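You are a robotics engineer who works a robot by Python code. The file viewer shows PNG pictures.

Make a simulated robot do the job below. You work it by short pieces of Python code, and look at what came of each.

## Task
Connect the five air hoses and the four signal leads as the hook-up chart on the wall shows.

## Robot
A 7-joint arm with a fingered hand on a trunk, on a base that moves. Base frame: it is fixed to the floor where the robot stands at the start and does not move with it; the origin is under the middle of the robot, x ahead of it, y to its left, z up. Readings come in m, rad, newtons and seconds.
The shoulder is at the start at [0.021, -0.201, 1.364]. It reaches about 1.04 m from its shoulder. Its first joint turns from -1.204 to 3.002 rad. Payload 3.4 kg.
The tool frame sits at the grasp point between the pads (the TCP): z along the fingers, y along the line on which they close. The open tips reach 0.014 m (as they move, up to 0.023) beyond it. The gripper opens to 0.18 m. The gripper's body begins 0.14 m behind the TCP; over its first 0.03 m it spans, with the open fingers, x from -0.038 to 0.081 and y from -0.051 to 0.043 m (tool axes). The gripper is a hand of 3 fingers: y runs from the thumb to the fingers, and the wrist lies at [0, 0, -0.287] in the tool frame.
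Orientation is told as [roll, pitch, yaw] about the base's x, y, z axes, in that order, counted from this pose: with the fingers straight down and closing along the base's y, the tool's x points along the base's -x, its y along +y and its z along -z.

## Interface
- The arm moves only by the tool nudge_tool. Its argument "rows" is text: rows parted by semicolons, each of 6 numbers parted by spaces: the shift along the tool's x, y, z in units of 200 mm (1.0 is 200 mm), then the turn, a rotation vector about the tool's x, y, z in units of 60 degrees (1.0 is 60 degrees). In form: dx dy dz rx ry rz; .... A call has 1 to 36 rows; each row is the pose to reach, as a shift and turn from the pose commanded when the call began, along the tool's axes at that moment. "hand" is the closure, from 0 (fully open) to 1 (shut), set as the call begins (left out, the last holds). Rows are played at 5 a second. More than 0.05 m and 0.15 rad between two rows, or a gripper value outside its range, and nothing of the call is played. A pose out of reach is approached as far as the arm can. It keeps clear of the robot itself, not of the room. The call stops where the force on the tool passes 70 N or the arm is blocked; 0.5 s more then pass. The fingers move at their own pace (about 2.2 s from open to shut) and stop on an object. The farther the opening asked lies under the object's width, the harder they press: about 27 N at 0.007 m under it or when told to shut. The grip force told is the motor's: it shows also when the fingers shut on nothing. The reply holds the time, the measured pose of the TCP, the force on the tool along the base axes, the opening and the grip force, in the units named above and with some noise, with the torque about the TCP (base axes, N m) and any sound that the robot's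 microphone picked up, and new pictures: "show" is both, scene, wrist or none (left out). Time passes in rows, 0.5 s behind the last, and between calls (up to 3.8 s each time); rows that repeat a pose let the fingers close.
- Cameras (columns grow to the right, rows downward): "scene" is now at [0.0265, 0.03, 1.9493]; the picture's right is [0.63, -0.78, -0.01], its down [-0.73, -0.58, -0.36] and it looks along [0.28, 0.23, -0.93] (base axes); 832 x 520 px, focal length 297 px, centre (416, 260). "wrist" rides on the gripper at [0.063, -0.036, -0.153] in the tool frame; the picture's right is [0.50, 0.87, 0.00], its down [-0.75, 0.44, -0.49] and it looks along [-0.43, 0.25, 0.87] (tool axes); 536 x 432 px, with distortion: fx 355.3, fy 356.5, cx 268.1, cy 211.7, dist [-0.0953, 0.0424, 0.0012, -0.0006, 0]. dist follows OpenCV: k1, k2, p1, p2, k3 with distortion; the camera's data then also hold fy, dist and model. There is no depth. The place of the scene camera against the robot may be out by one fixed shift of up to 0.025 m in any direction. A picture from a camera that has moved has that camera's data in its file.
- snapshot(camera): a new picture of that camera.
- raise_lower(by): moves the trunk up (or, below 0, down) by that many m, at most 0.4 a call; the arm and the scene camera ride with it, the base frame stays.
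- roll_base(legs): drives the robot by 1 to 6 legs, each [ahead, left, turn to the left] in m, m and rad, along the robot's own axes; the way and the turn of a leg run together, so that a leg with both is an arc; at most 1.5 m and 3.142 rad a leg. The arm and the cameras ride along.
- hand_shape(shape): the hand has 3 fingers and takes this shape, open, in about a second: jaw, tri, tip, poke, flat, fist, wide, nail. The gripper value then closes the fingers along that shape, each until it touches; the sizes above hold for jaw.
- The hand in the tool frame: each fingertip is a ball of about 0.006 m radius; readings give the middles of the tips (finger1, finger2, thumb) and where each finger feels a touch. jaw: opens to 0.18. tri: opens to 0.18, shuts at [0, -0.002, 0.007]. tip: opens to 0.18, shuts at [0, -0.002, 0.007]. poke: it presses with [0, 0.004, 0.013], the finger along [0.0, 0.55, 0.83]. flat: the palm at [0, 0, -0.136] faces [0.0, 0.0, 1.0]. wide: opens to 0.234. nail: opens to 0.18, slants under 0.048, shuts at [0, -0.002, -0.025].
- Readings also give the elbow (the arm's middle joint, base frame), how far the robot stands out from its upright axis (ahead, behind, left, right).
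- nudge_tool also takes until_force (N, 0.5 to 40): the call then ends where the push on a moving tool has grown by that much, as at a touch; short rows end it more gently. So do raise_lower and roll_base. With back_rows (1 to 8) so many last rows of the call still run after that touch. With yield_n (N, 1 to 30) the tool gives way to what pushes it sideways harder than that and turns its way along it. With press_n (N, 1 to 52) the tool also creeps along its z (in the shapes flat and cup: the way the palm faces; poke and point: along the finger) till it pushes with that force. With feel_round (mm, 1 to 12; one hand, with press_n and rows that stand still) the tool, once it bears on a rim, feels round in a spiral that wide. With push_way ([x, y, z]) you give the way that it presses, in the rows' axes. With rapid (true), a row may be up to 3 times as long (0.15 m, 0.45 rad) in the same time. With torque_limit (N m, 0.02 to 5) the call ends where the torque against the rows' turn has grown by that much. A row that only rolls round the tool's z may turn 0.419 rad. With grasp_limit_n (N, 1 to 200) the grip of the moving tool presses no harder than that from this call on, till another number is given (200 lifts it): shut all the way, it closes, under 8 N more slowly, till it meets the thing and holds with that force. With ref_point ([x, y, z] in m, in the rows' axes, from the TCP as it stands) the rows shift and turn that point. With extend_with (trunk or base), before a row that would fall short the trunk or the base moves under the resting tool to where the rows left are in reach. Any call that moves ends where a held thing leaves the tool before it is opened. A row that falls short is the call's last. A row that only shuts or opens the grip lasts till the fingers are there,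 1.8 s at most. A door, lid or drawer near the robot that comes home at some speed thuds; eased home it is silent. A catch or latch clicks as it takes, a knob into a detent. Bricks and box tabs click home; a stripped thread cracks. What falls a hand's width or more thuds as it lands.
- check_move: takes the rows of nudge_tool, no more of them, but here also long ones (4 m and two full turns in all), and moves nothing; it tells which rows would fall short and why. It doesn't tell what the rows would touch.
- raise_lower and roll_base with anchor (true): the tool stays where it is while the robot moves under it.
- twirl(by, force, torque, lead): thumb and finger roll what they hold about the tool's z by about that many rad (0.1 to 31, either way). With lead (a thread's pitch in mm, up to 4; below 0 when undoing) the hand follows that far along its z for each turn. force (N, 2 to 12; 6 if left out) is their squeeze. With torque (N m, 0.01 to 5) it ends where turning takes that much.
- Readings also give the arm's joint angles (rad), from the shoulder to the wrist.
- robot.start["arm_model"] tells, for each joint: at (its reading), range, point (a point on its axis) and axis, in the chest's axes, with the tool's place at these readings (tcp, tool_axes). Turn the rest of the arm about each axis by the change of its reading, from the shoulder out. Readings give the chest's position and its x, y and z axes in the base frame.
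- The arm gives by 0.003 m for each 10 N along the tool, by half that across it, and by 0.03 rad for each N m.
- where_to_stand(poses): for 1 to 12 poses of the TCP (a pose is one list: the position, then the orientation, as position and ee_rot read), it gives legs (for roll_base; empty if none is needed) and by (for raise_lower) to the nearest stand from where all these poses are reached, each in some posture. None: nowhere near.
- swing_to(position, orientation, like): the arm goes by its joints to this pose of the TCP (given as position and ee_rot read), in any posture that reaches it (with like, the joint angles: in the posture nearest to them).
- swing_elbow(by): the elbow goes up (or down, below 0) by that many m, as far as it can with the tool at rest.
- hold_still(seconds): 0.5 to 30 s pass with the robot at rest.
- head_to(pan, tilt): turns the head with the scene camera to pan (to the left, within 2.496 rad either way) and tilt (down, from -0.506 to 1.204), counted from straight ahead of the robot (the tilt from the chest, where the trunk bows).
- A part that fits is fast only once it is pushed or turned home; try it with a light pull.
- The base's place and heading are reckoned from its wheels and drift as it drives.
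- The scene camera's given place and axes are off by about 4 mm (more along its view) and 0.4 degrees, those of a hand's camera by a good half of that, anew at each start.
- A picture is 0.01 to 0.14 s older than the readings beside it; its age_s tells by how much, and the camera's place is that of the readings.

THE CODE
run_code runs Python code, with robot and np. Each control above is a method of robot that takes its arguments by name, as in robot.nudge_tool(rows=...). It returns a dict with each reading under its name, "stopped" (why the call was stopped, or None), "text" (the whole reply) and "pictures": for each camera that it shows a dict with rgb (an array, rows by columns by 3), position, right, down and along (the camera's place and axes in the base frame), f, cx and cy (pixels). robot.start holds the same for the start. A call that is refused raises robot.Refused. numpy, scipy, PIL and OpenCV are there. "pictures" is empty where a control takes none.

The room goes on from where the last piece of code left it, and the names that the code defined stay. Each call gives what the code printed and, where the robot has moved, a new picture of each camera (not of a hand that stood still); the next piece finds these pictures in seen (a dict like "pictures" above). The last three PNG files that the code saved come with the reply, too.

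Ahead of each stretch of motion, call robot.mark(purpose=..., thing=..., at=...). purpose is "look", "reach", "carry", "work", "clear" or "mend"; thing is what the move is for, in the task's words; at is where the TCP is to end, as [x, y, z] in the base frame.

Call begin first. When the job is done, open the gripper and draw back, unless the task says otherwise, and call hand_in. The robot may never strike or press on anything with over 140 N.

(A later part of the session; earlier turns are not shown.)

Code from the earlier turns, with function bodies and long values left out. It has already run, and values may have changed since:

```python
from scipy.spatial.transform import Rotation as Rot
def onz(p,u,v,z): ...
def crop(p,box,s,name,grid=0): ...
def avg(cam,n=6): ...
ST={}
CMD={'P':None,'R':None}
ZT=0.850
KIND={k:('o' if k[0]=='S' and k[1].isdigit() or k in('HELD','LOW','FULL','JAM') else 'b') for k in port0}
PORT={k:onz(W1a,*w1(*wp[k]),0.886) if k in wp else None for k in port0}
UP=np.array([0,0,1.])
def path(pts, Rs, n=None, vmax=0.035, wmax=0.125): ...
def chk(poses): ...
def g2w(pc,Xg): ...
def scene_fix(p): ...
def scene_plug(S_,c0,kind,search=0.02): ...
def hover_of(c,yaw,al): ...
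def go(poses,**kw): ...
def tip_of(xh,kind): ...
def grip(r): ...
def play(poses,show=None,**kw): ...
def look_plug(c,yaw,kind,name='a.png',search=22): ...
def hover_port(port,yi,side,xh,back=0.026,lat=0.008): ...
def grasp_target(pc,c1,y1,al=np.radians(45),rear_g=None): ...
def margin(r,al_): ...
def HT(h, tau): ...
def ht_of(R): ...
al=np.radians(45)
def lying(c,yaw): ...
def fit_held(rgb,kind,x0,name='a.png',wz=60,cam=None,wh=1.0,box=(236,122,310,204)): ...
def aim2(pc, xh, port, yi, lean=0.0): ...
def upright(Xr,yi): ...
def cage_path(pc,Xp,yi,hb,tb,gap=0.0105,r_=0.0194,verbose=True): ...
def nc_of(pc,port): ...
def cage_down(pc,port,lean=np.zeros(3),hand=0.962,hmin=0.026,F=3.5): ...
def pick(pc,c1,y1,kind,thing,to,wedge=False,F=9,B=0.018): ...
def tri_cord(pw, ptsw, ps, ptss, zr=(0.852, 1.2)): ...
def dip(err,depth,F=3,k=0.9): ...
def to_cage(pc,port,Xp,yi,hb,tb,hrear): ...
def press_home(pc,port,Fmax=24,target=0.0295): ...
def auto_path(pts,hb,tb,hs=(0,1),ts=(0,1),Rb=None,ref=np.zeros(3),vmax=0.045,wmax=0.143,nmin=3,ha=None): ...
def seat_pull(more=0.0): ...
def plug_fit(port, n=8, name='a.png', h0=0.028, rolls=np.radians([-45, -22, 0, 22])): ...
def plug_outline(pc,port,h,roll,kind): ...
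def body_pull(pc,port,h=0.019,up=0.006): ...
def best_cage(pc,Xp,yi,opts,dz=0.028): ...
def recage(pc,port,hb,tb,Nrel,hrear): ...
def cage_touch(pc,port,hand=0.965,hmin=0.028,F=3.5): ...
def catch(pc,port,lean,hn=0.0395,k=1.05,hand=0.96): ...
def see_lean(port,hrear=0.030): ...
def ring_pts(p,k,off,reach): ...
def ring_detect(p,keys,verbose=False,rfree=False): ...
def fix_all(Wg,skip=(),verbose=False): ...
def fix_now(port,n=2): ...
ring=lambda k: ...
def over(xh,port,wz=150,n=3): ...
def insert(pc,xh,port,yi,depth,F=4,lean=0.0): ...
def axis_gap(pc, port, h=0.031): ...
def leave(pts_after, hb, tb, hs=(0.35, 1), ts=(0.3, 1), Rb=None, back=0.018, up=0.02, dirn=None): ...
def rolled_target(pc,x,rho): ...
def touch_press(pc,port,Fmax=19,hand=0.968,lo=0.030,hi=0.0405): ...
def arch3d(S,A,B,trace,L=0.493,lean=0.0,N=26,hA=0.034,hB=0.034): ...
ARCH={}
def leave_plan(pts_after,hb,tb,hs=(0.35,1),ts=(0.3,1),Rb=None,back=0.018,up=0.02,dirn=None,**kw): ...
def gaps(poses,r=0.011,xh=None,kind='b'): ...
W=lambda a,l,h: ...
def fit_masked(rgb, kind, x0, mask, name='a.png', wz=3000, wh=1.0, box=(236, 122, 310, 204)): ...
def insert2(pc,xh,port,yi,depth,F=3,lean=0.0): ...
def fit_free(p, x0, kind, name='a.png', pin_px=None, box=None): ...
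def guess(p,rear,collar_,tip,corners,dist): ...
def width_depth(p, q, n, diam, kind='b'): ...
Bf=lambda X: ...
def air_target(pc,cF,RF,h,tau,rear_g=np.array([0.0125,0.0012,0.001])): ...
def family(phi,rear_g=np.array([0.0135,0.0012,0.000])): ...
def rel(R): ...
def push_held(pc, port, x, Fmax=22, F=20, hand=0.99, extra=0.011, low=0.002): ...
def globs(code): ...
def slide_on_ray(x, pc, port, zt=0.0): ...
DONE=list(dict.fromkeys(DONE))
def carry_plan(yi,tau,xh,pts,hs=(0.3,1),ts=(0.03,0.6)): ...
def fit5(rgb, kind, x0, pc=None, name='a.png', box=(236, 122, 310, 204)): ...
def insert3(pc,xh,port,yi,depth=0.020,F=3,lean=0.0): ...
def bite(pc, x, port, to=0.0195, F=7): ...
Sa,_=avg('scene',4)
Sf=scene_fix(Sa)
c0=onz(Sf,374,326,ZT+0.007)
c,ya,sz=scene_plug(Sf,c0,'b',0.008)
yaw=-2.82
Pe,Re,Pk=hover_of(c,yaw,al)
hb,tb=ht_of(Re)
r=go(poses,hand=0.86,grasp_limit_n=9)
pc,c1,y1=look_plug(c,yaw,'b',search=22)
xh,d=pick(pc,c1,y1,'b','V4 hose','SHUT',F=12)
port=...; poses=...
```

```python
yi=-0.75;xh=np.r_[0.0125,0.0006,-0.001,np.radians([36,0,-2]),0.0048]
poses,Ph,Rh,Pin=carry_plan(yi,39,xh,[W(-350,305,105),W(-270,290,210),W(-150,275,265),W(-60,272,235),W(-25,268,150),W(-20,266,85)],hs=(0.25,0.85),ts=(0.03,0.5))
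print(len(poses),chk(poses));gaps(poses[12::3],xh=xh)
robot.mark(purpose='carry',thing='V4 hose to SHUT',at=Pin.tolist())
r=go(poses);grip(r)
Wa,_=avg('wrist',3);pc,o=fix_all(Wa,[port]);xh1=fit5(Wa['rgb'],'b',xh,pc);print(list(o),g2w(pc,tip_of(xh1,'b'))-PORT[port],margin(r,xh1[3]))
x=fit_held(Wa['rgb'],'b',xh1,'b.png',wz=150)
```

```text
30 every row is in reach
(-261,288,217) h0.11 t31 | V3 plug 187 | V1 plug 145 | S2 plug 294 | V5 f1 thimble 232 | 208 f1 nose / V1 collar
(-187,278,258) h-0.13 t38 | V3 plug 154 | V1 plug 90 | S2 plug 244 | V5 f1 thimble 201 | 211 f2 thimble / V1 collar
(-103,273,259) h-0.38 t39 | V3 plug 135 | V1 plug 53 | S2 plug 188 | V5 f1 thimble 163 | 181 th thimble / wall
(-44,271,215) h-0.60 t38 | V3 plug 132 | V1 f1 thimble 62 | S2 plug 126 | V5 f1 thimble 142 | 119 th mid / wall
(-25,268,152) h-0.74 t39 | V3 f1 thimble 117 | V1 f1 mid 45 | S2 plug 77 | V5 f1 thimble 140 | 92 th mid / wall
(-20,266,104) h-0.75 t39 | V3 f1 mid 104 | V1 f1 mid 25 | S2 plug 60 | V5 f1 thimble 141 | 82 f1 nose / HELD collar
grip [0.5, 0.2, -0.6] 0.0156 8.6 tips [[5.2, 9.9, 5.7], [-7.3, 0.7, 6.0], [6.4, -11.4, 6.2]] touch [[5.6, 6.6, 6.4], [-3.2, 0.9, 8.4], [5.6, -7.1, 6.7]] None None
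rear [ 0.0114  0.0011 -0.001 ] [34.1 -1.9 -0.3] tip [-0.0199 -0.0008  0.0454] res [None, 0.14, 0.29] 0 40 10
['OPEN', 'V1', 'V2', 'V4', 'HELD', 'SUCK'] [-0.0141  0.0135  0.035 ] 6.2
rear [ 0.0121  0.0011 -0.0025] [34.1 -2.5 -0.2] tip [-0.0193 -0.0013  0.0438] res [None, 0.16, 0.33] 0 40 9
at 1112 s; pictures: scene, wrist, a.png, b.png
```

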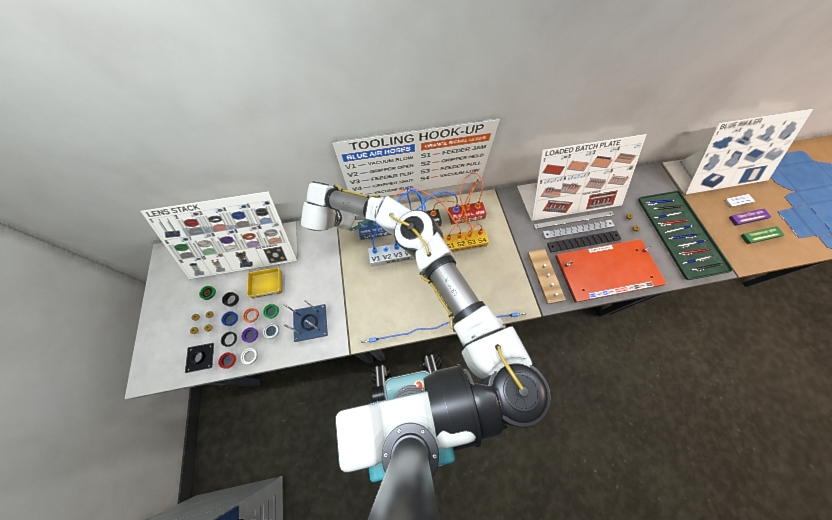

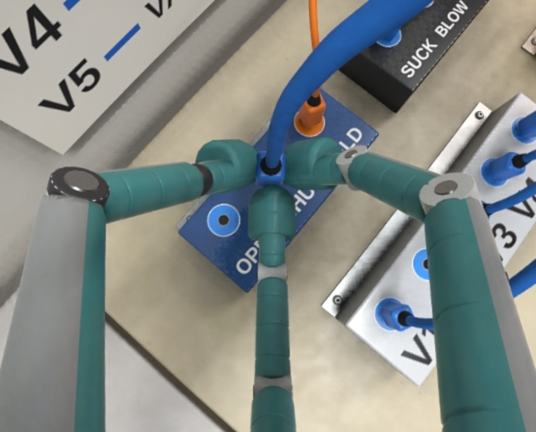

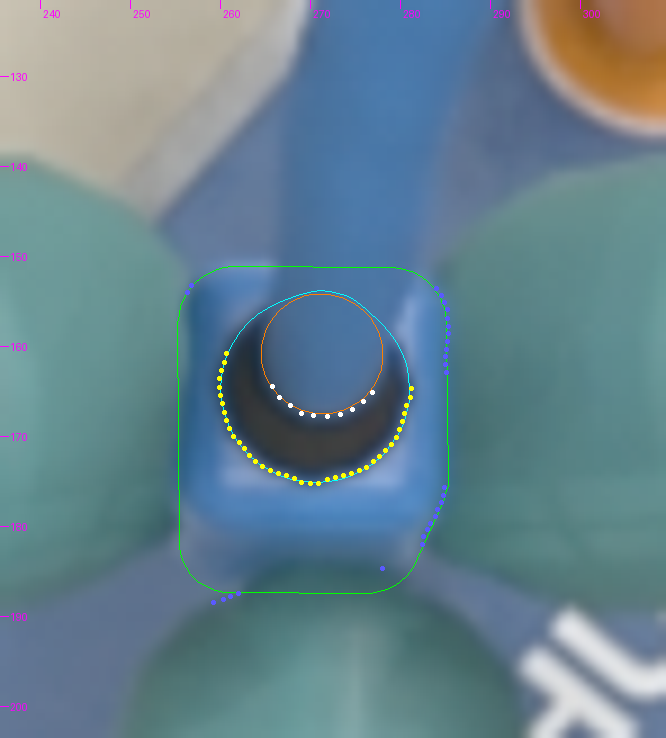

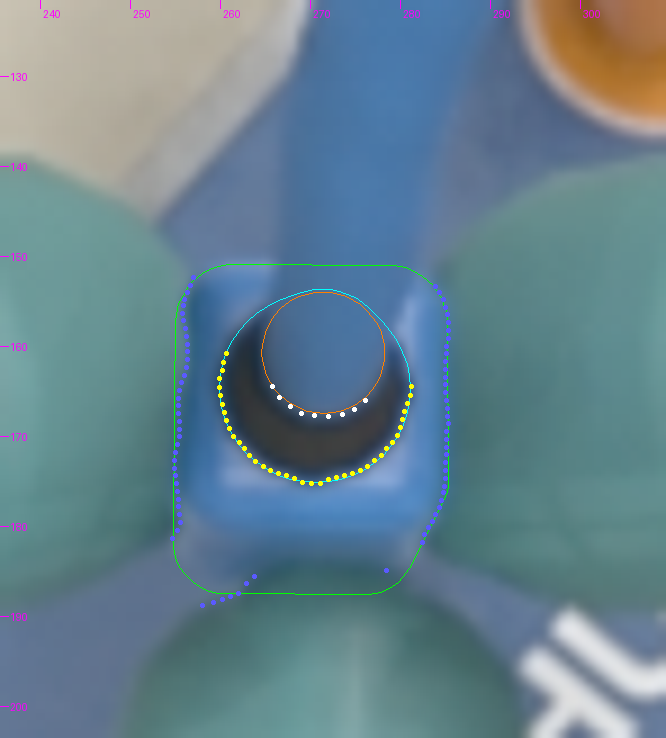

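```python
def insert4(pc,xh,port,yi,depth=0.020,F=2.5,fwd=0.0005):
    Pm,Rm=aim2(pc,xh,port,yi);P0=CMD['P'].copy();u=np.array([np.cos(yi),np.sin(yi),0])
    r=go(path([P0,Pm+0.016*UP,Pm+0.004*UP],[CMD['R'],Rm],n=max(4,int(np.linalg.norm(Pm-P0)/0.009),int(Rot.from_matrix(Rm@CMD['R'].T).magnitude()/0.07)+1)));grip(r)
    Wa,_=avg('wrist',3);pc,o=fix_all(Wa,[port]);x=fit5(Wa['rgb'],KIND[port],xh,pc)
    err=g2w(pc,tip_of(x,KIND[port]))-PORT[port];print(list(o),'err',err)
    if np.hypot(*err[:2])>0.005 or np.abs(x[3:5]-xh[3:5]).max()>0.12: print('not lowered');return pc,x,None
    r=dip(err-fwd*u,depth,F=F,k=1.0);Wa,_=avg('wrist',2);pc,o=fix_all(Wa,[port]);x=fit5(Wa['rgb'],KIND[port],x,pc,'b.png')
    e=g2w(pc,tip_of(x,KIND[port]))-PORT[port];print('tip',e,'rear',g2w(pc,x[:3])-PORT[port],margin(r,x[3]))
    return pc,x,e
xh1=slide_on_ray(xh1,pc,port,0.0355)
pc,xh,e=insert4(pc,xh1,port,yi)
if e is not None and e[2]<-0.009 and np.hypot(*e[:2])<0.004: pc,xh,e=bite(pc,xh,port)
```

```text
grip [0.2, -0.6, -0.5] 0.0153 8.5 tips [[4.2, 10.7, 6.6], [-7.3, 0.7, 6.0], [6.4, -11.4, 6.2]] touch [[5.3, 7.4, 6.3], [-2.2, 0.1, 9.1], [6.3, -7.2, 6.2]] None None
rear [ 0.0116  0.0012 -0.0015] [31.4 -2.   0.1] tip [-0.0175 -0.0008  0.0463] res [1.38, 0.12, 0.1] 3 38 10
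['OPEN', 'V1', 'HELD', 'SUCK'] err [ 0.0036 -0.0016  0.0025]
grip [1.1, 0.1, -1.3] 0.0153 9.8 tips [[4.5, 10.4, 6.4], [-6.4, -0.6, 4.4], [6.4, -11.4, 6.2]] touch [[4.5, 6.2, 5.7], [-2.2, -0.1, 7.7], [6.1, -7.8, 6.1]] stopped in row 9: the force on the tool changed by as much as was asked; the commanded pose now lies on the row's line, as far along as the tool got None
depth 0.0151 lat [-0.0012  0.0005]
rear [ 0.012   0.0011 -0.0015] [32.7 -3.6  0.6] tip [-0.0182 -0.0024  0.0455] res [None, 0.1, 0.07] 0 39 10
tip [ 0.0002 -0.0001 -0.0115] rear [-0.0021  0.0001  0.0444] 5.4
grip [2.5, -0.4, -2.4] 0.0154 12.4 tips [[5.2, 9.7, 5.9], [-4.9, -0.4, 5.1], [6.4, -11.4, 6.2]] touch [[6.8, 5.9, 5.9], [-0.4, -0.8, 8.0], [6.6, -8.0, 6.3]] stopped in row 4: the force on the tool changed by as much as was asked; the commanded pose now lies on the row's line, as far along as the tool got None
rear [ 0.0128  0.0005 -0.0015] [33.1 -3.3  1.6] tip [-0.0177 -0.0026  0.0453] res [None, 0.13, 0.05] 0 40 9
went 0.005 tip [ 0.0004  0.0001 -0.0159]
at 1117 s; pictures: scene, wrist, a.png, b.png
```

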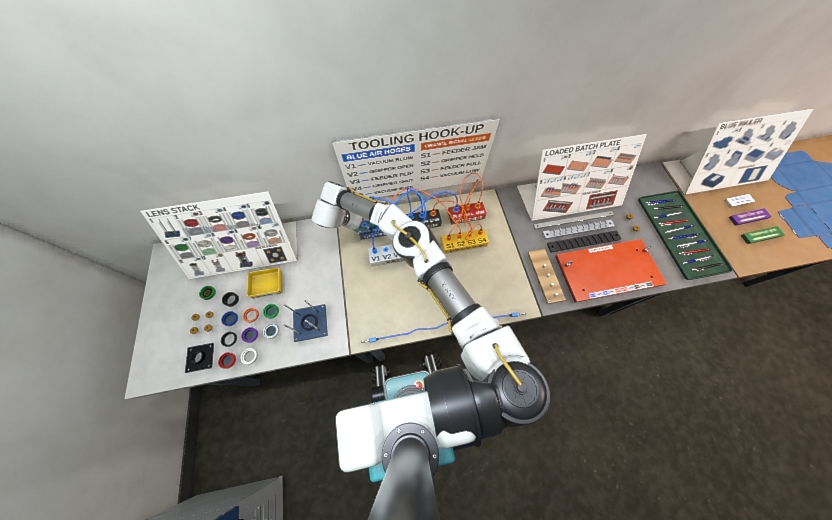

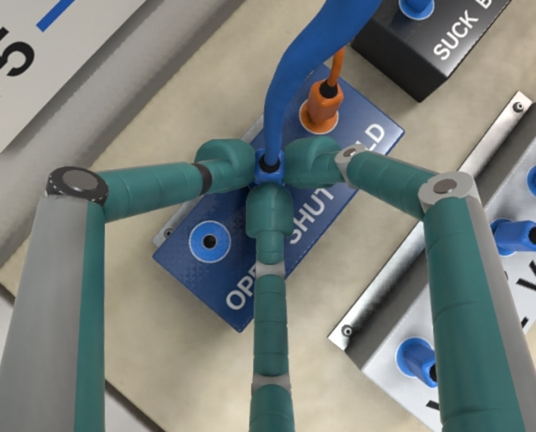

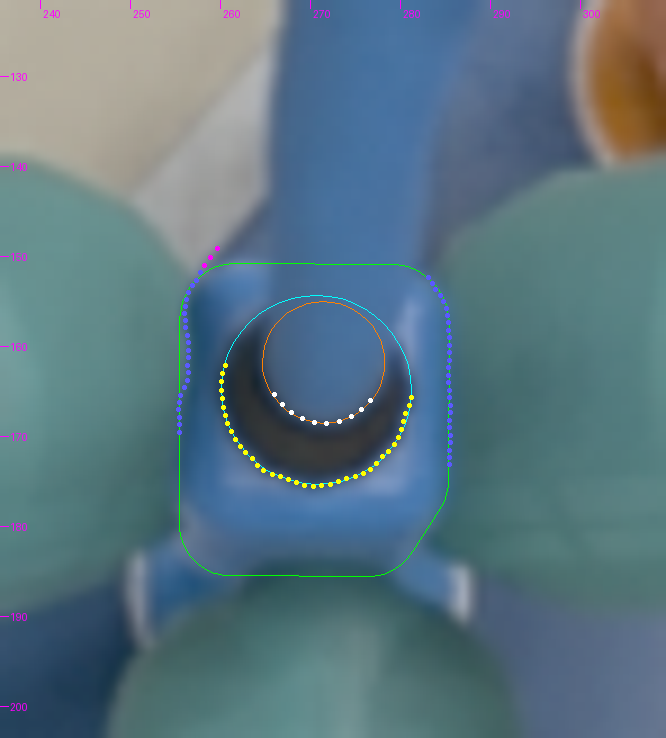

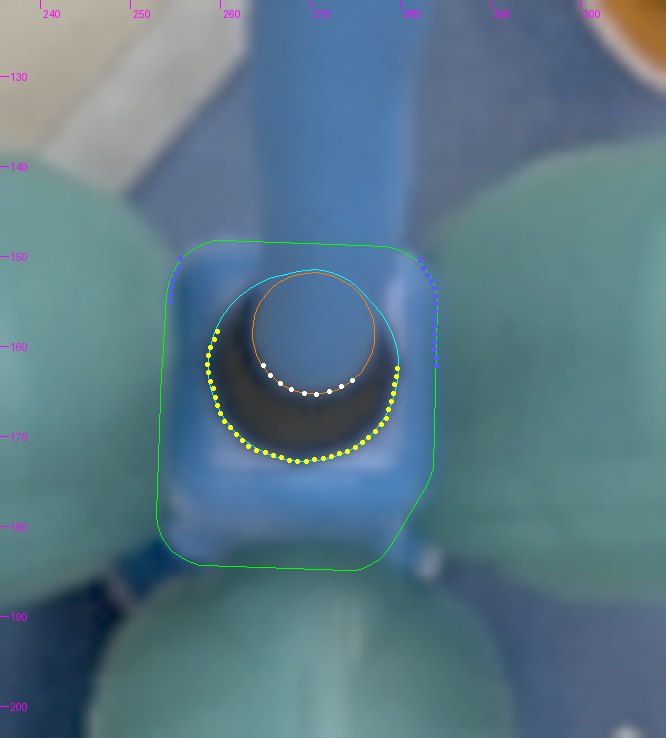

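```python
Xp=PORT[port]+[0,0,0.042]
hb,tb=best_cage(pc,Xp,yi,[(-0.8,5),(-0.8,10),(-0.75,15)])
pc,lean=to_cage(pc,port,Xp,yi,hb,tb,0.040)
```

```text
cage -0.8 5
6 every row is in reach [0.0018, 0.0021, 0.0037, 0.005, 0.007, 0.0086] (0.011, 'f2 thimble / block')
grip [0.2, -0.4, -1.2] 0.0259 0.0 tips [[9.9, 16.1, 6.8], [-18.6, 0.8, 7.3], [10.2, -15.6, 7.7]] touch [] None None
['V2', 'OPEN', 'V1', 'SHUT', 'HELD'] lean [-0.0013  0.0019  0.    ] NC [-0.0011  0.0009  0.0534]
at 1121 s; pictures: scene, wrist, a.png
```

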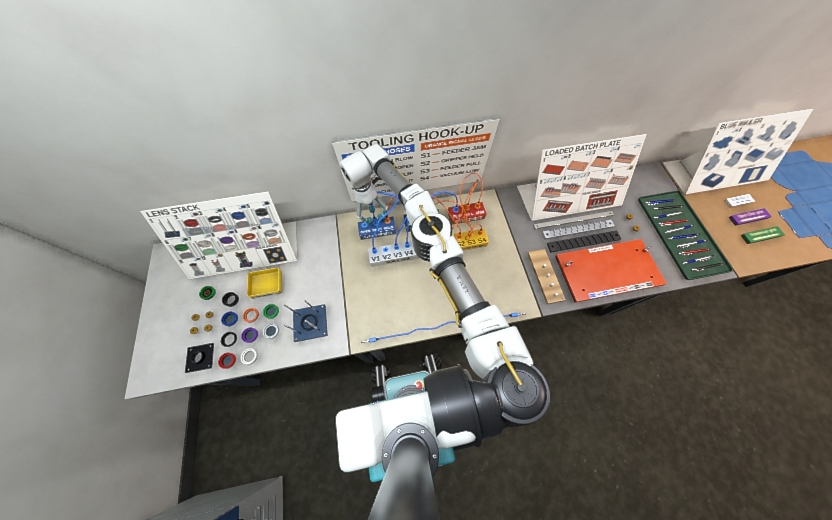

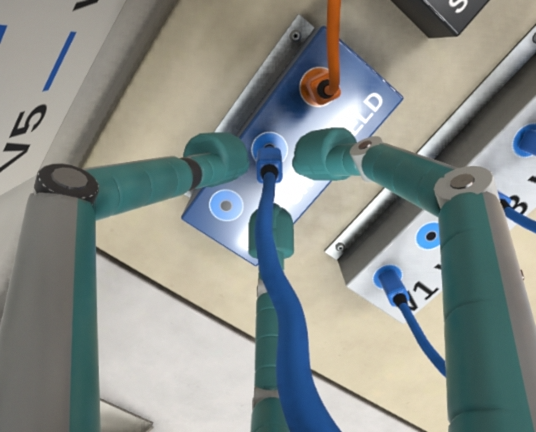

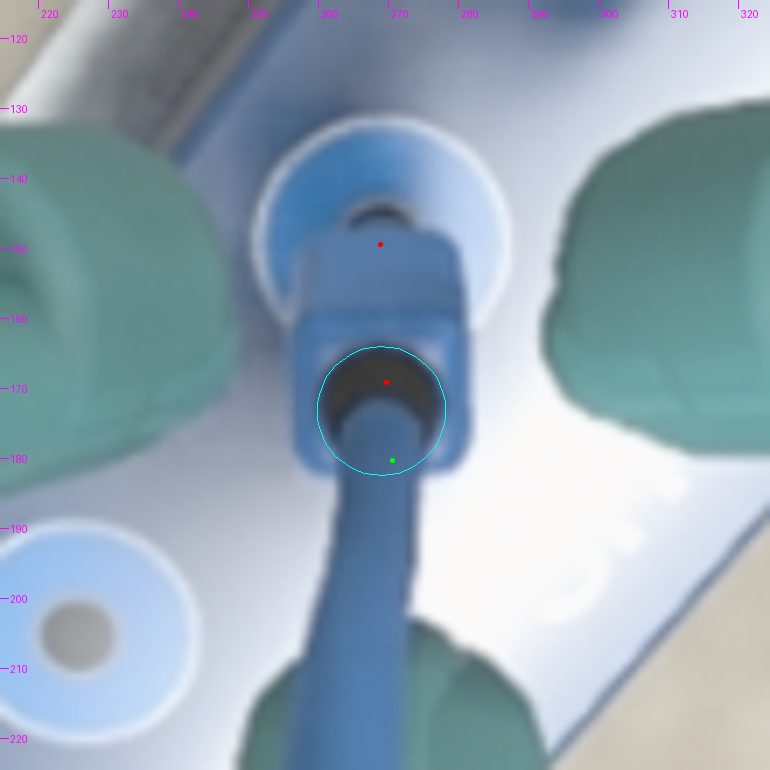

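```python
pc=cage_down(pc,port,lean*0.5)
e=nc_of(pc,port)
if 0.040<e[2]<0.055 and np.hypot(*e[:2])<0.004:
    r=press_home(pc,port)
Sa,_=avg('scene',4);crop(Sa,(325,135,455,265),7,'c.png',10)
```

```text
grip [0.7, 0.1, -0.4] 0.0073 2.3 tips [[3.8, 7.0, 6.6], [-8.3, 0.2, 7.3], [5.5, -7.2, 7.6]] touch [] None None
grip [-1.3, 0.6, 0.9] 0.0073 1.7 tips [[3.7, 7.6, 6.7], [-8.3, 0.2, 7.3], [5.5, -7.2, 7.6]] touch [] stopped in row 4: the force on the tool changed by as much as was asked; the commanded pose now lies on the row's line, as far along as the tool got None
['OPEN', 'V1', 'V3', 'SHUT', 'HELD'] NC [-0.0004 -0.0001  0.0488]
0.009 NC [-0.3  0.  41.5] [-0.6, 0.1, 4.6] None None
0.018 NC [-1.7  0.2 33.3] [-0.7, 0.4, 8.3] None None
0.024 NC [-0.2  1.2 28.8] [-2.1, 0.7, 10.5] snap None
grip [-2.1, 0.7, 10.5] 0.0059 0.7 tips [[5.0, 8.4, 7.2], [-5.8, 0.6, 6.0], [3.8, -8.1, 7.6]] touch [[3.6, 7.3, 11.2], [-5.8, 2.1, 11.7], [2.8, -2.9, 7.9]] None snap
['OPEN', 'V1', 'V3', 'SHUT', 'HELD'] NC [-0.0012  0.0018  0.0299]
at 1127 s; pictures: scene, wrist, a.png, b.png, c.png
```

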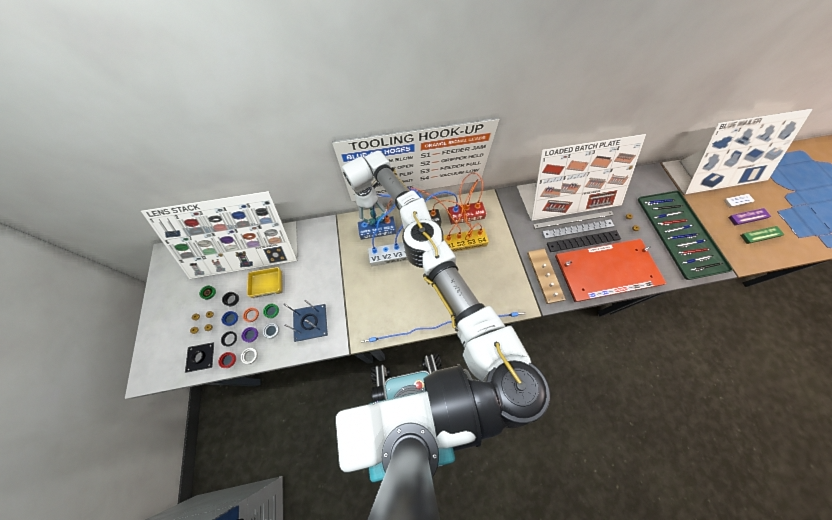

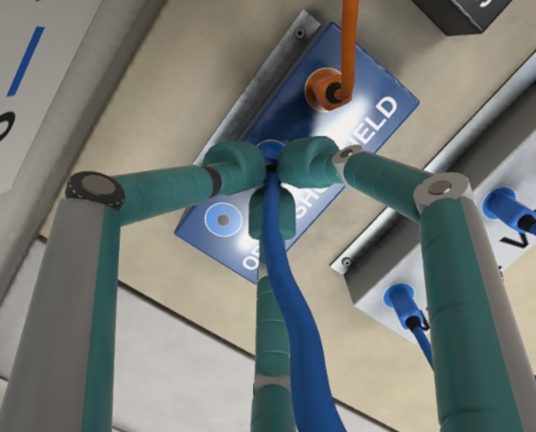

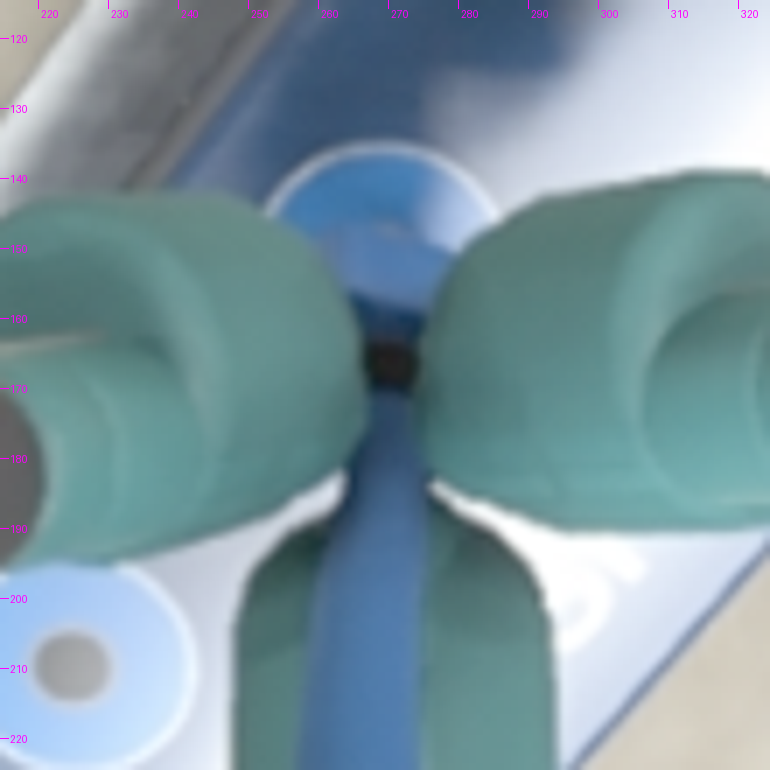

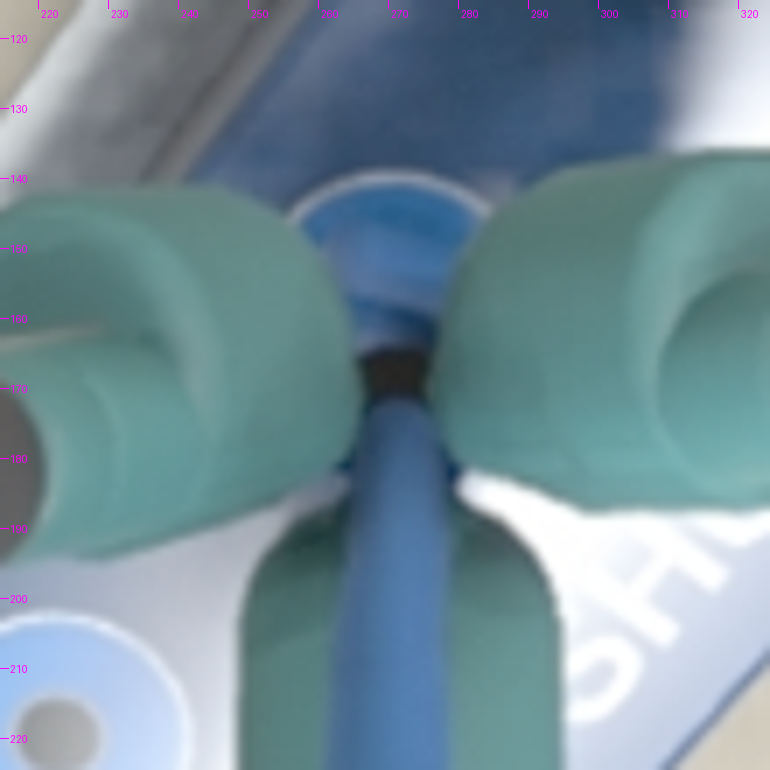

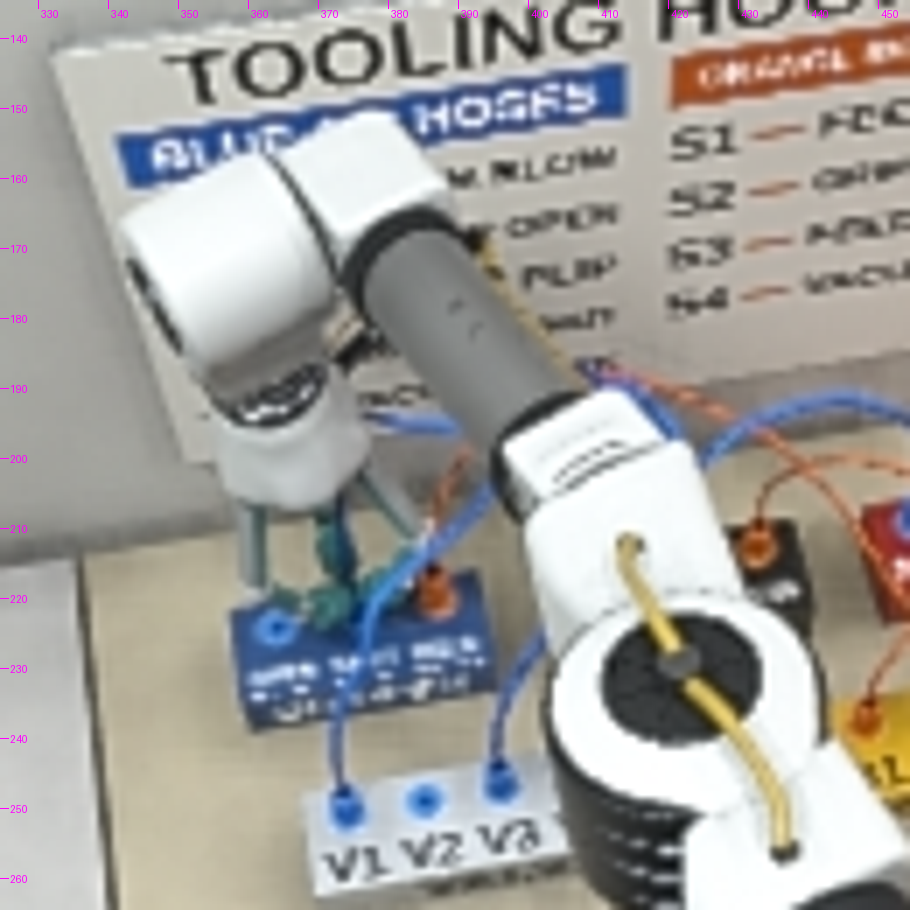

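```python
DONE.append('SHUT')
poses=leave_plan([W(-15,285,90),W(-35,325,125)],-0.8,np.radians(22),hs=(0,1),ts=(0.05,0.9),back=0.010,up=0.026,dirn=2.2)
print(len(poses),chk(poses));gaps(poses[1:],r=0.0194)
robot.mark(purpose='clear',thing='plug in SHUT',at=poses[-1][0].tolist())
play(poses[:1]);play(poses[:1],hand=0.86,grasp_limit_n=9)
r=go(poses[1:],until_force=4);grip(r);print(Bf(ST['P']))
Sa,_=avg('scene',4);Sf=scene_fix(Sa);print(Sf.get('n'));crop(Sa,(480,295,540,335),14,'a.png',5)
print(scene_plug(Sf,np.array([0.398,-0.10]),'b',0.015))
```

```text
5 every row is in reach
(-2,249,62) h-0.80 t7 | V3 f1 mid 79 | V1 f1 prox 50 | S2 f1 thimble 28 | V5 camera 91 | 17 f1 nose / SHUT collar
(-12,279,86) h-0.80 t14 | V3 f1 mid 97 | V1 f1 mid 41 | S2 f1 thimble 65 | V5 f1 mid 129 | 44 f1 nose / SHUT collar
(-26,309,109) h-0.80 t20 | V3 f1 mid 127 | V1 f1 mid 45 | S2 f1 thimble 104 | V5 f1 mid 164 | 70 th mid / wall
(-34,325,124) h-0.80 t21 | V3 f1 thimble 143 | V1 f1 mid 59 | S2 f1 thimble 127 | V5 f1 mid 182 | 80 th mid / wall
grip [0.3, 0.8, -0.6] 0.0246 0.1 tips [[9.7, 15.3, 7.1], [-19.1, 0.2, 6.9], [9.6, -16.2, 7.1]] touch [] None None
[-38. 325. 125.]
None
(array([ 0.4056, -0.0945,  0.857 ]), np.float64(0.055662615196610345), array([0.0101, 0.0189]))
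at 1135 s; pictures: scene, wrist, a.png
```

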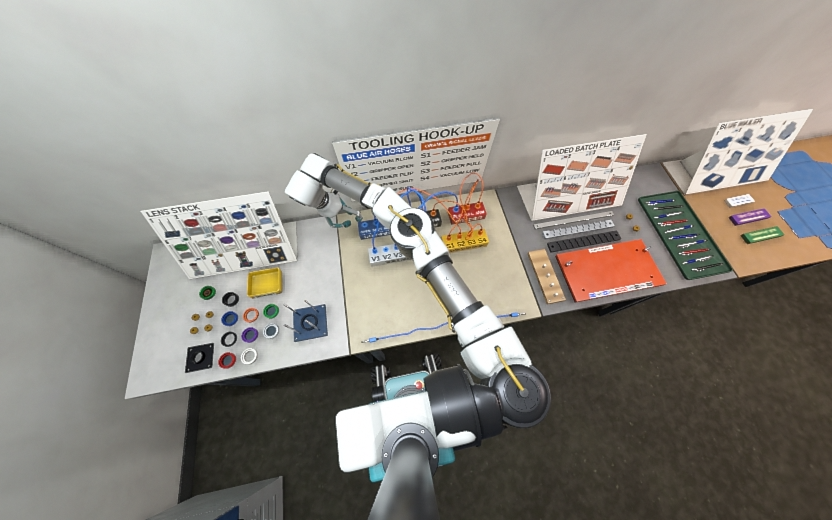

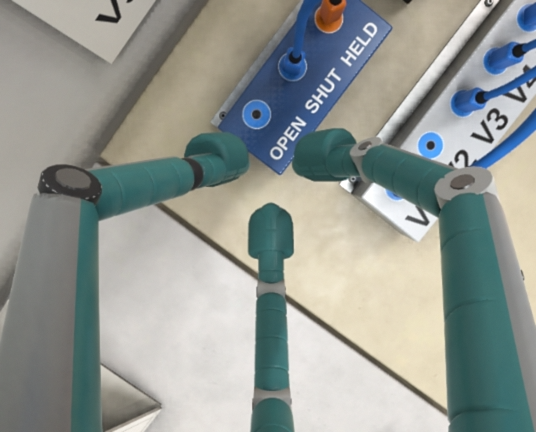

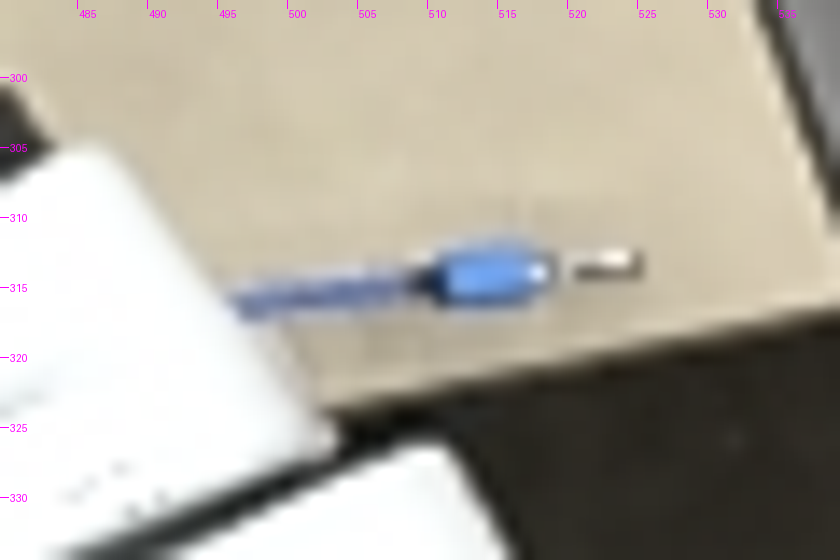

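```python
c=np.array([0.404,-0.097,0.857]);yaw=-1.50
Pe,Re,Pk=hover_of(c,yaw,al);hb,tb=ht_of(Re);P0=CMD['P'].copy()
poses=auto_path([P0,W(-110,345,185),W(-225,300,215),W(-335,140,195),W(-420,-60,120),Pe],hb,tb,hs=(0.05,1),ts=(0.1,1),Rb=Re,wmax=0.147)
print(len(poses),chk(poses));gaps(poses[:16:2],r=0.0194)
robot.mark(purpose='reach',thing='right plug of the last air hose',at=Pk.tolist())
r=go(poses,hand=0.86);grip(r)
pc,c1,y1=look_plug(c,yaw,'b',search=22)
Sa,_=avg('scene',6);Sclean=scene_fix(Sa);crop(Sa,(350,165,495,270),7,'b.png',10)
```

```text
26 every row is in reach
(-44,329,134) h-0.80 t22 | V3 f1 thimble 145 | V1 f1 mid 63 | S2 f1 thimble 139 | V5 f1 mid 188 | 90 th mid / wall
(-73,339,160) h-0.72 t21 | V3 f1 thimble 155 | V1 f1 thimble 69 | S2 f1 thimble 172 | V5 f1 mid 203 | 121 th mid / wall
(-118,344,189) h-0.58 t18 | V3 f1 thimble 166 | V1 f1 thimble 81 | S2 f1 thimble 212 | V5 f1 mid 216 | 153 f1 nose / V1 collar
(-179,327,209) h-0.39 t13 | V3 f1 thimble 172 | V1 f1 thimble 101 | S2 f1 thimble 251 | V5 f1 mid 218 | 172 f1 nose / V1 collar
(-243,284,215) h-0.17 t7 | V3 f1 thimble 176 | V1 f1 thimble 135 | S2 f1 thimble 285 | V5 f1 mid 205 | 193 th thimble / V1 collar
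(-293,221,210) h0.08 t0 | V3 f1 thimble 183 | V1 th thimble 171 | S2 f1 thimble 313 | V5 f1 mid 184 | 217 th thimble / V1 collar
(-332,146,196) h0.34 t-6 | V3 f1 mid 197 | V1 camera 206 | S2 f1 mid 297 | V5 f1 mid 171 | 229 f1 thimble / block
(-366,70,176) h0.60 t-14 | V3 camera 206 | V1 camera 213 | S2 f1 mid 264 | V5 f1 mid 179 | 233 f1 thimble / block
grip [0.6, -0.4, 0.2] 0.0246 0.0 tips [[9.7, 15.3, 7.1], [-19.1, 0.2, 6.9], [9.6, -16.2, 7.1]] touch [] None None
plug [ 0.3988 -0.1003  0.856 ] -1.545 res 0.12 62 ports []
at 1141 s; pictures: scene, wrist, a.png, b.png
```

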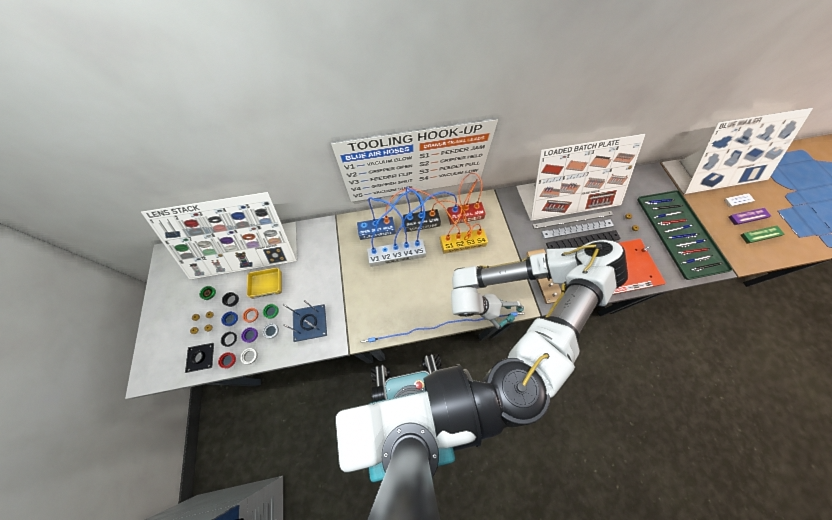

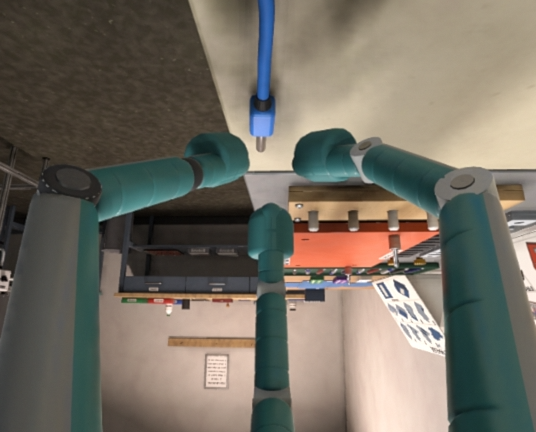

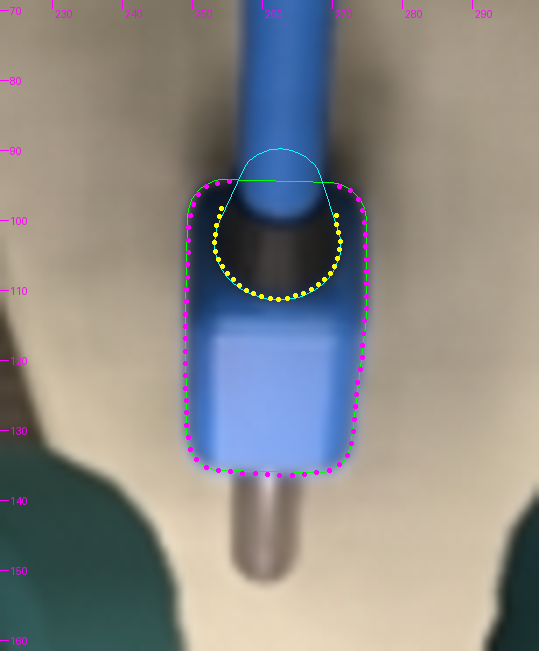

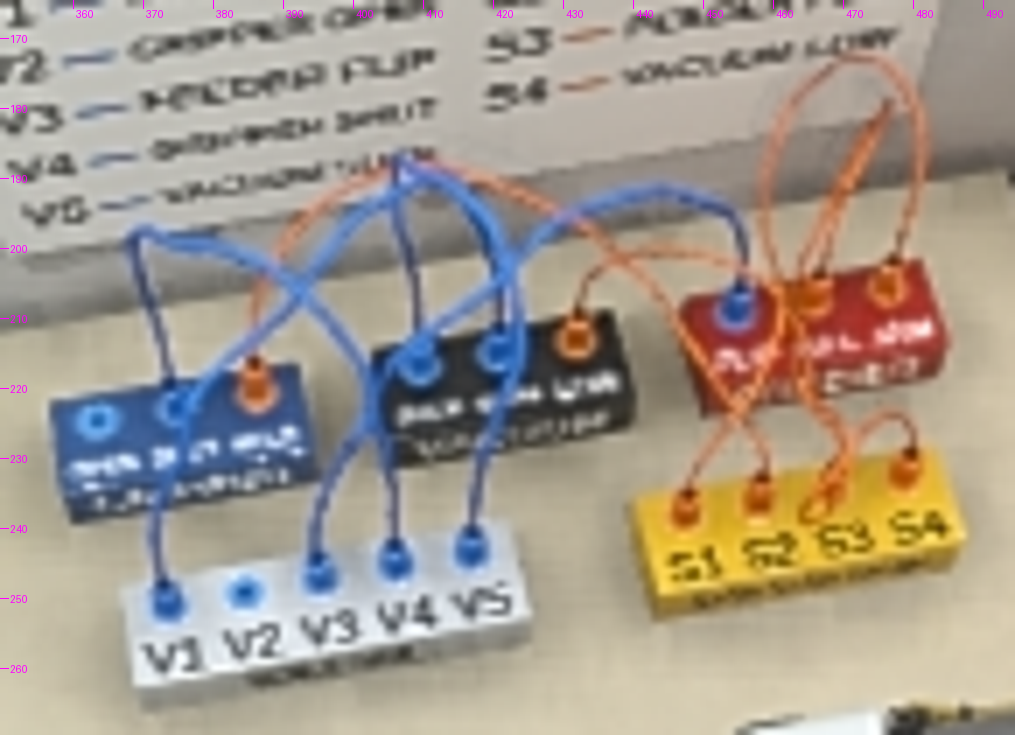

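```python
robot.mark(purpose='reach',thing='right plug of the last air hose',at=grasp_target(pc,c1,y1)[0].tolist())
xh,d=pick(pc,c1,y1,'b','last air hose','V2',F=12)
tr4=[(405,240),(404.5,232),(403,224),(400,217),(396,210),(390,204),(383,200.5),(375,198.5),(369.5,197.5),(368.5,201),(370.5,208),(372.5,214),(373.5,218)]
X,cost=arch3d(Sclean,'V4','SHUT',tr4);print(round(cost,1),[tuple(Bf(x_).astype(int).tolist()) for x_ in X[2::2]]);ARCH['V4']=X
for k in ('S2',): ARCH.pop(k,None)
port='V2'
if xh is not None:
    for yi in (0.0,0.3,0.6):
        x=xh.copy();x[3]=np.radians(42)
        Ph,Rh,Pin=hover_port(port,yi,1,x,back=0.016,lat=0)
        Rc=HT(yi,np.radians(6));gaps([(Ph,Rh),(Pin+0.015*UP,Rh),(PORT[port]+0.04*UP,Rc)],xh=None)
```

```text
stop stopped in row 6:  of 6 off [-0.0043  0.0016 -0.0017] [None, None, [0.004, -0.0207, 0.0135]]
before shut: rear [0.0138 0.0028 0.0035] [45.  -0.1  0.3] 0.07 119 30
shift [ 0.0017 -0.0024  0.    ]
grip [-2.3, -0.7, 3.9] 0.0153 11.5 tips [[4.8, 12.3, 6.1], [-8.5, -0.7, 6.1], [4.7, -8.9, 6.4]] touch [[4.3, 9.1, 4.9], [-8.0, 1.7, 11.3], [4.8, -5.0, 6.3]] None None
margin 5.3
grip [0.9, 0.1, 0.0] 0.0157 8.4 tips [[7.3, 11.8, 5.9], [-8.5, 0.5, 5.8], [5.4, -9.5, 6.3]] touch [[6.7, 7.9, 5.5], [-6.0, -1.8, 10.7], [6.2, -5.8, 6.0]] None None
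held [ 0.0147  0.0024 -0.001 ] [46.4 -0.1 -9.1] [-0.0258  0.0023  0.0376] [np.float64(0.19253676066755077), 40, 30]
margin 5.0
rear [ 0.0151  0.0023 -0.0022] [45.7  0.1 -9.2] tip [-0.025   0.0024  0.0369] res [0.39, 0.18, 0.12] 38 44 10
46.2 [(-130, 136, 72), (-131, 137, 110), (-129, 138, 148), (-121, 143, 184), (-104, 155, 216), (-79, 177, 232), (-54, 204, 227), (-29, 226, 208), (-6, 240, 181), (8, 246, 147), (11, 247, 109), (6, 245, 71), (0, 243, 34)]
(-159,228,60) h-0.00 t42 | V3 f1 thimble 33 | V1 th thimble 19 | V5 f1 mid 105 | V4 f1 mid 61 | 29 th thimble / V1 collar
(-139,225,29) h-0.00 t42 | V3 f1 thimble 17 | V1 th thimble 8 | V5 f1 mid 89 | V4 f1 mid 45 | 7 f2 thimble / block
(-129,222,40) h0.00 t6 | V3 f1 mid -2 | V1 th prox 3 | V5 f1 mid 71 | V4 camera 10 | 14 f1 thimble / V3 collar
(-159,219,60) h0.30 t42 | V3 f1 thimble 25 | V1 th thimble 28 | V5 f1 mid 84 | V4 f1 mid 40 | 30 f1 thimble / V3 collar
(-139,222,29) h0.30 t42 | V3 f1 mid 12 | V1 th thimble 13 | V5 f1 mid 74 | V4 f1 mid 28 | 7 f2 thimble / block
(-129,222,40) h0.30 t6 | V3 f1 mid 11 | V1 th mid -5 | V5 f1 mid 81 | V4 camera 18 | 13 th thimble / V1 collar
(-157,210,60) h0.60 t42 | V3 f1 thimble 15 | V1 th thimble 35 | V5 f1 mid 66 | V4 f1 mid 19 | 25 f1 thimble / V3 collar
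(-139,219,29) h0.60 t42 | V3 f1 mid 1 | V1 th thimble 19 | V5 f1 mid 65 | V4 f1 mid 17 | 7 f2 thimble / block
(-129,222,40) h0.60 t6 | V3 f1 thimble 21 | V1 th mid -3 | V5 f1 mid 94 | V4 palm 24 | 12 th thimble / V1 collar
at 1147 s; pictures: scene, wrist, b.png, a.png
```

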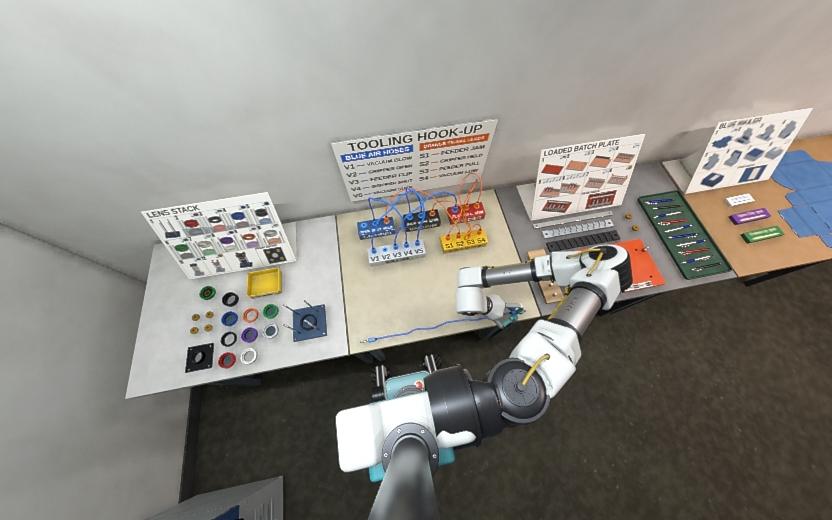

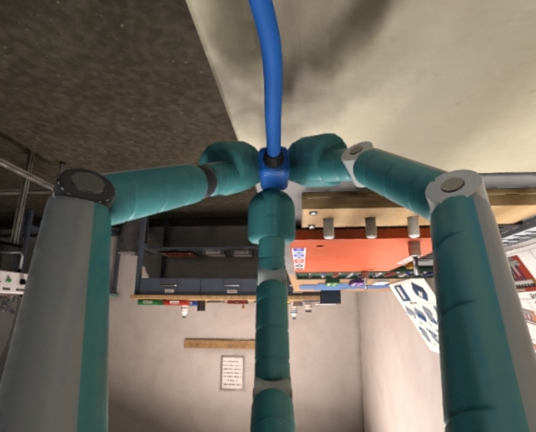

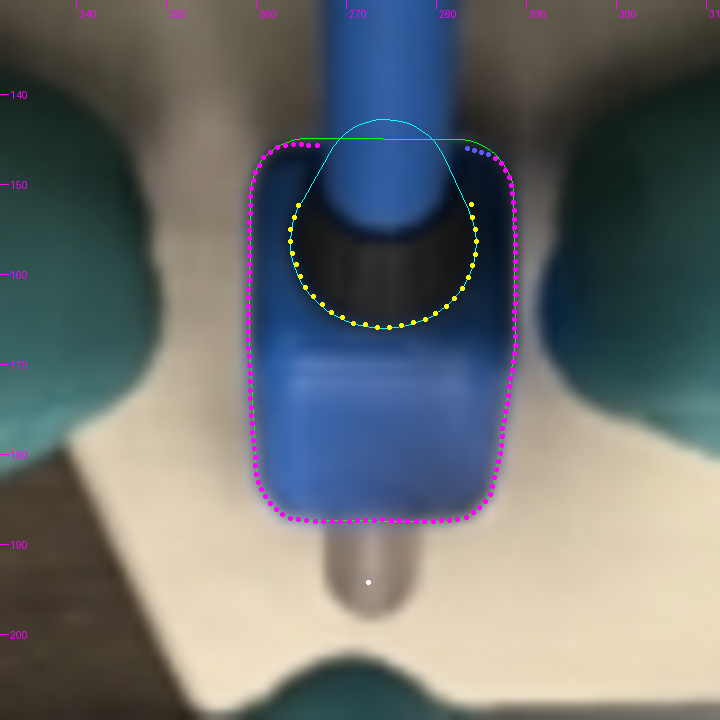

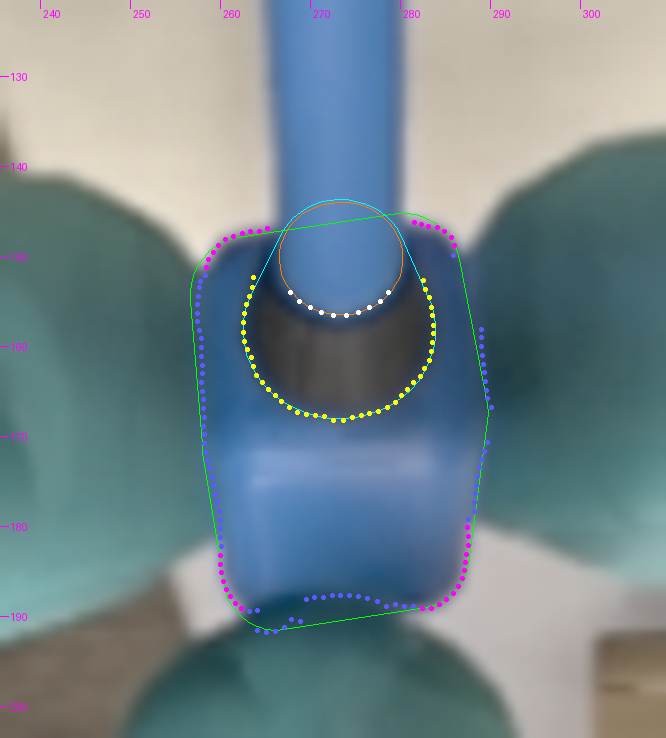

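```python
yi=0.25
x=xh.copy();x[3]=np.radians(46);x[5]=0
Ph,Rh,Pin=hover_port(port,yi,1,x,back=0.016,lat=0);hb,tb=ht_of(Rh);P0=CMD['P'].copy()
poses=auto_path([P0,[0.45,-0.10,0.94],[0.535,-0.06,0.97],[0.59,0.08,0.975],[0.605,0.25,0.97],Ph+[-0.028,-0.016,0.006],Ph],hb,tb,hs=(0.0,0.55),ts=(0.03,0.6),Rb=Rh)
print(len(poses),chk(poses));gaps(poses[-9::2],xh=xh)
robot.mark(purpose='carry',thing='last air hose to V2',at=Pin.tolist())
r=go(poses);grip(r)
pc,xh1,err=over(x,port);print(margin(r,xh1[3]))
```

```text
35 every row is in reach
(-220,147,75) h0.25 t46 | V3 th thimble 79 | V1 th thimble 122 | V5 f1 thimble 85 | V4 f1 thimble 69 | 73 f2 nose / block
(-209,182,71) h0.25 t46 | V3 plug 63 | V1 th thimble 90 | V5 f1 thimble 96 | V4 f1 thimble 66 | 63 f2 nose / block
(-193,204,66) h0.25 t46 | V3 f1 thimble 49 | V1 th thimble 63 | V5 f1 thimble 102 | V4 f1 thimble 64 | 51 f2 thimble / block
(-174,215,62) h0.25 t46 | V3 f1 thimble 35 | V1 th thimble 41 | V5 f1 mid 95 | V4 f1 mid 57 | 39 f1 thimble / V3 collar
(-158,220,59) h0.25 t46 | V3 f1 thimble 26 | V1 th thimble 26 | V5 f1 mid 89 | V4 f1 mid 47 | 31 f1 thimble / V3 collar
grip [-0.1, 0.6, -0.1] 0.0145 8.9 tips [[5.4, 11.6, 6.3], [-7.7, -0.5, 6.1], [5.4, -9.5, 6.3]] touch [[6.6, 7.7, 6.4], [-3.9, -0.4, 10.0], [6.1, -6.0, 5.8]] None None
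rear [ 0.0151  0.0009 -0.    ] [44.7  4.6  1.2] tip [-0.0242  0.0054  0.0396] res [0.2, 0.2, 0.29] 26 45 10
['V3', 'SHUT', 'HELD', 'SUCK', 'BLOW'] tip [-0.0176 -0.006   0.0115] rear [-0.0193 -0.0018  0.0673]
4.6
at 1155 s; pictures: scene, wrist, a.png
```

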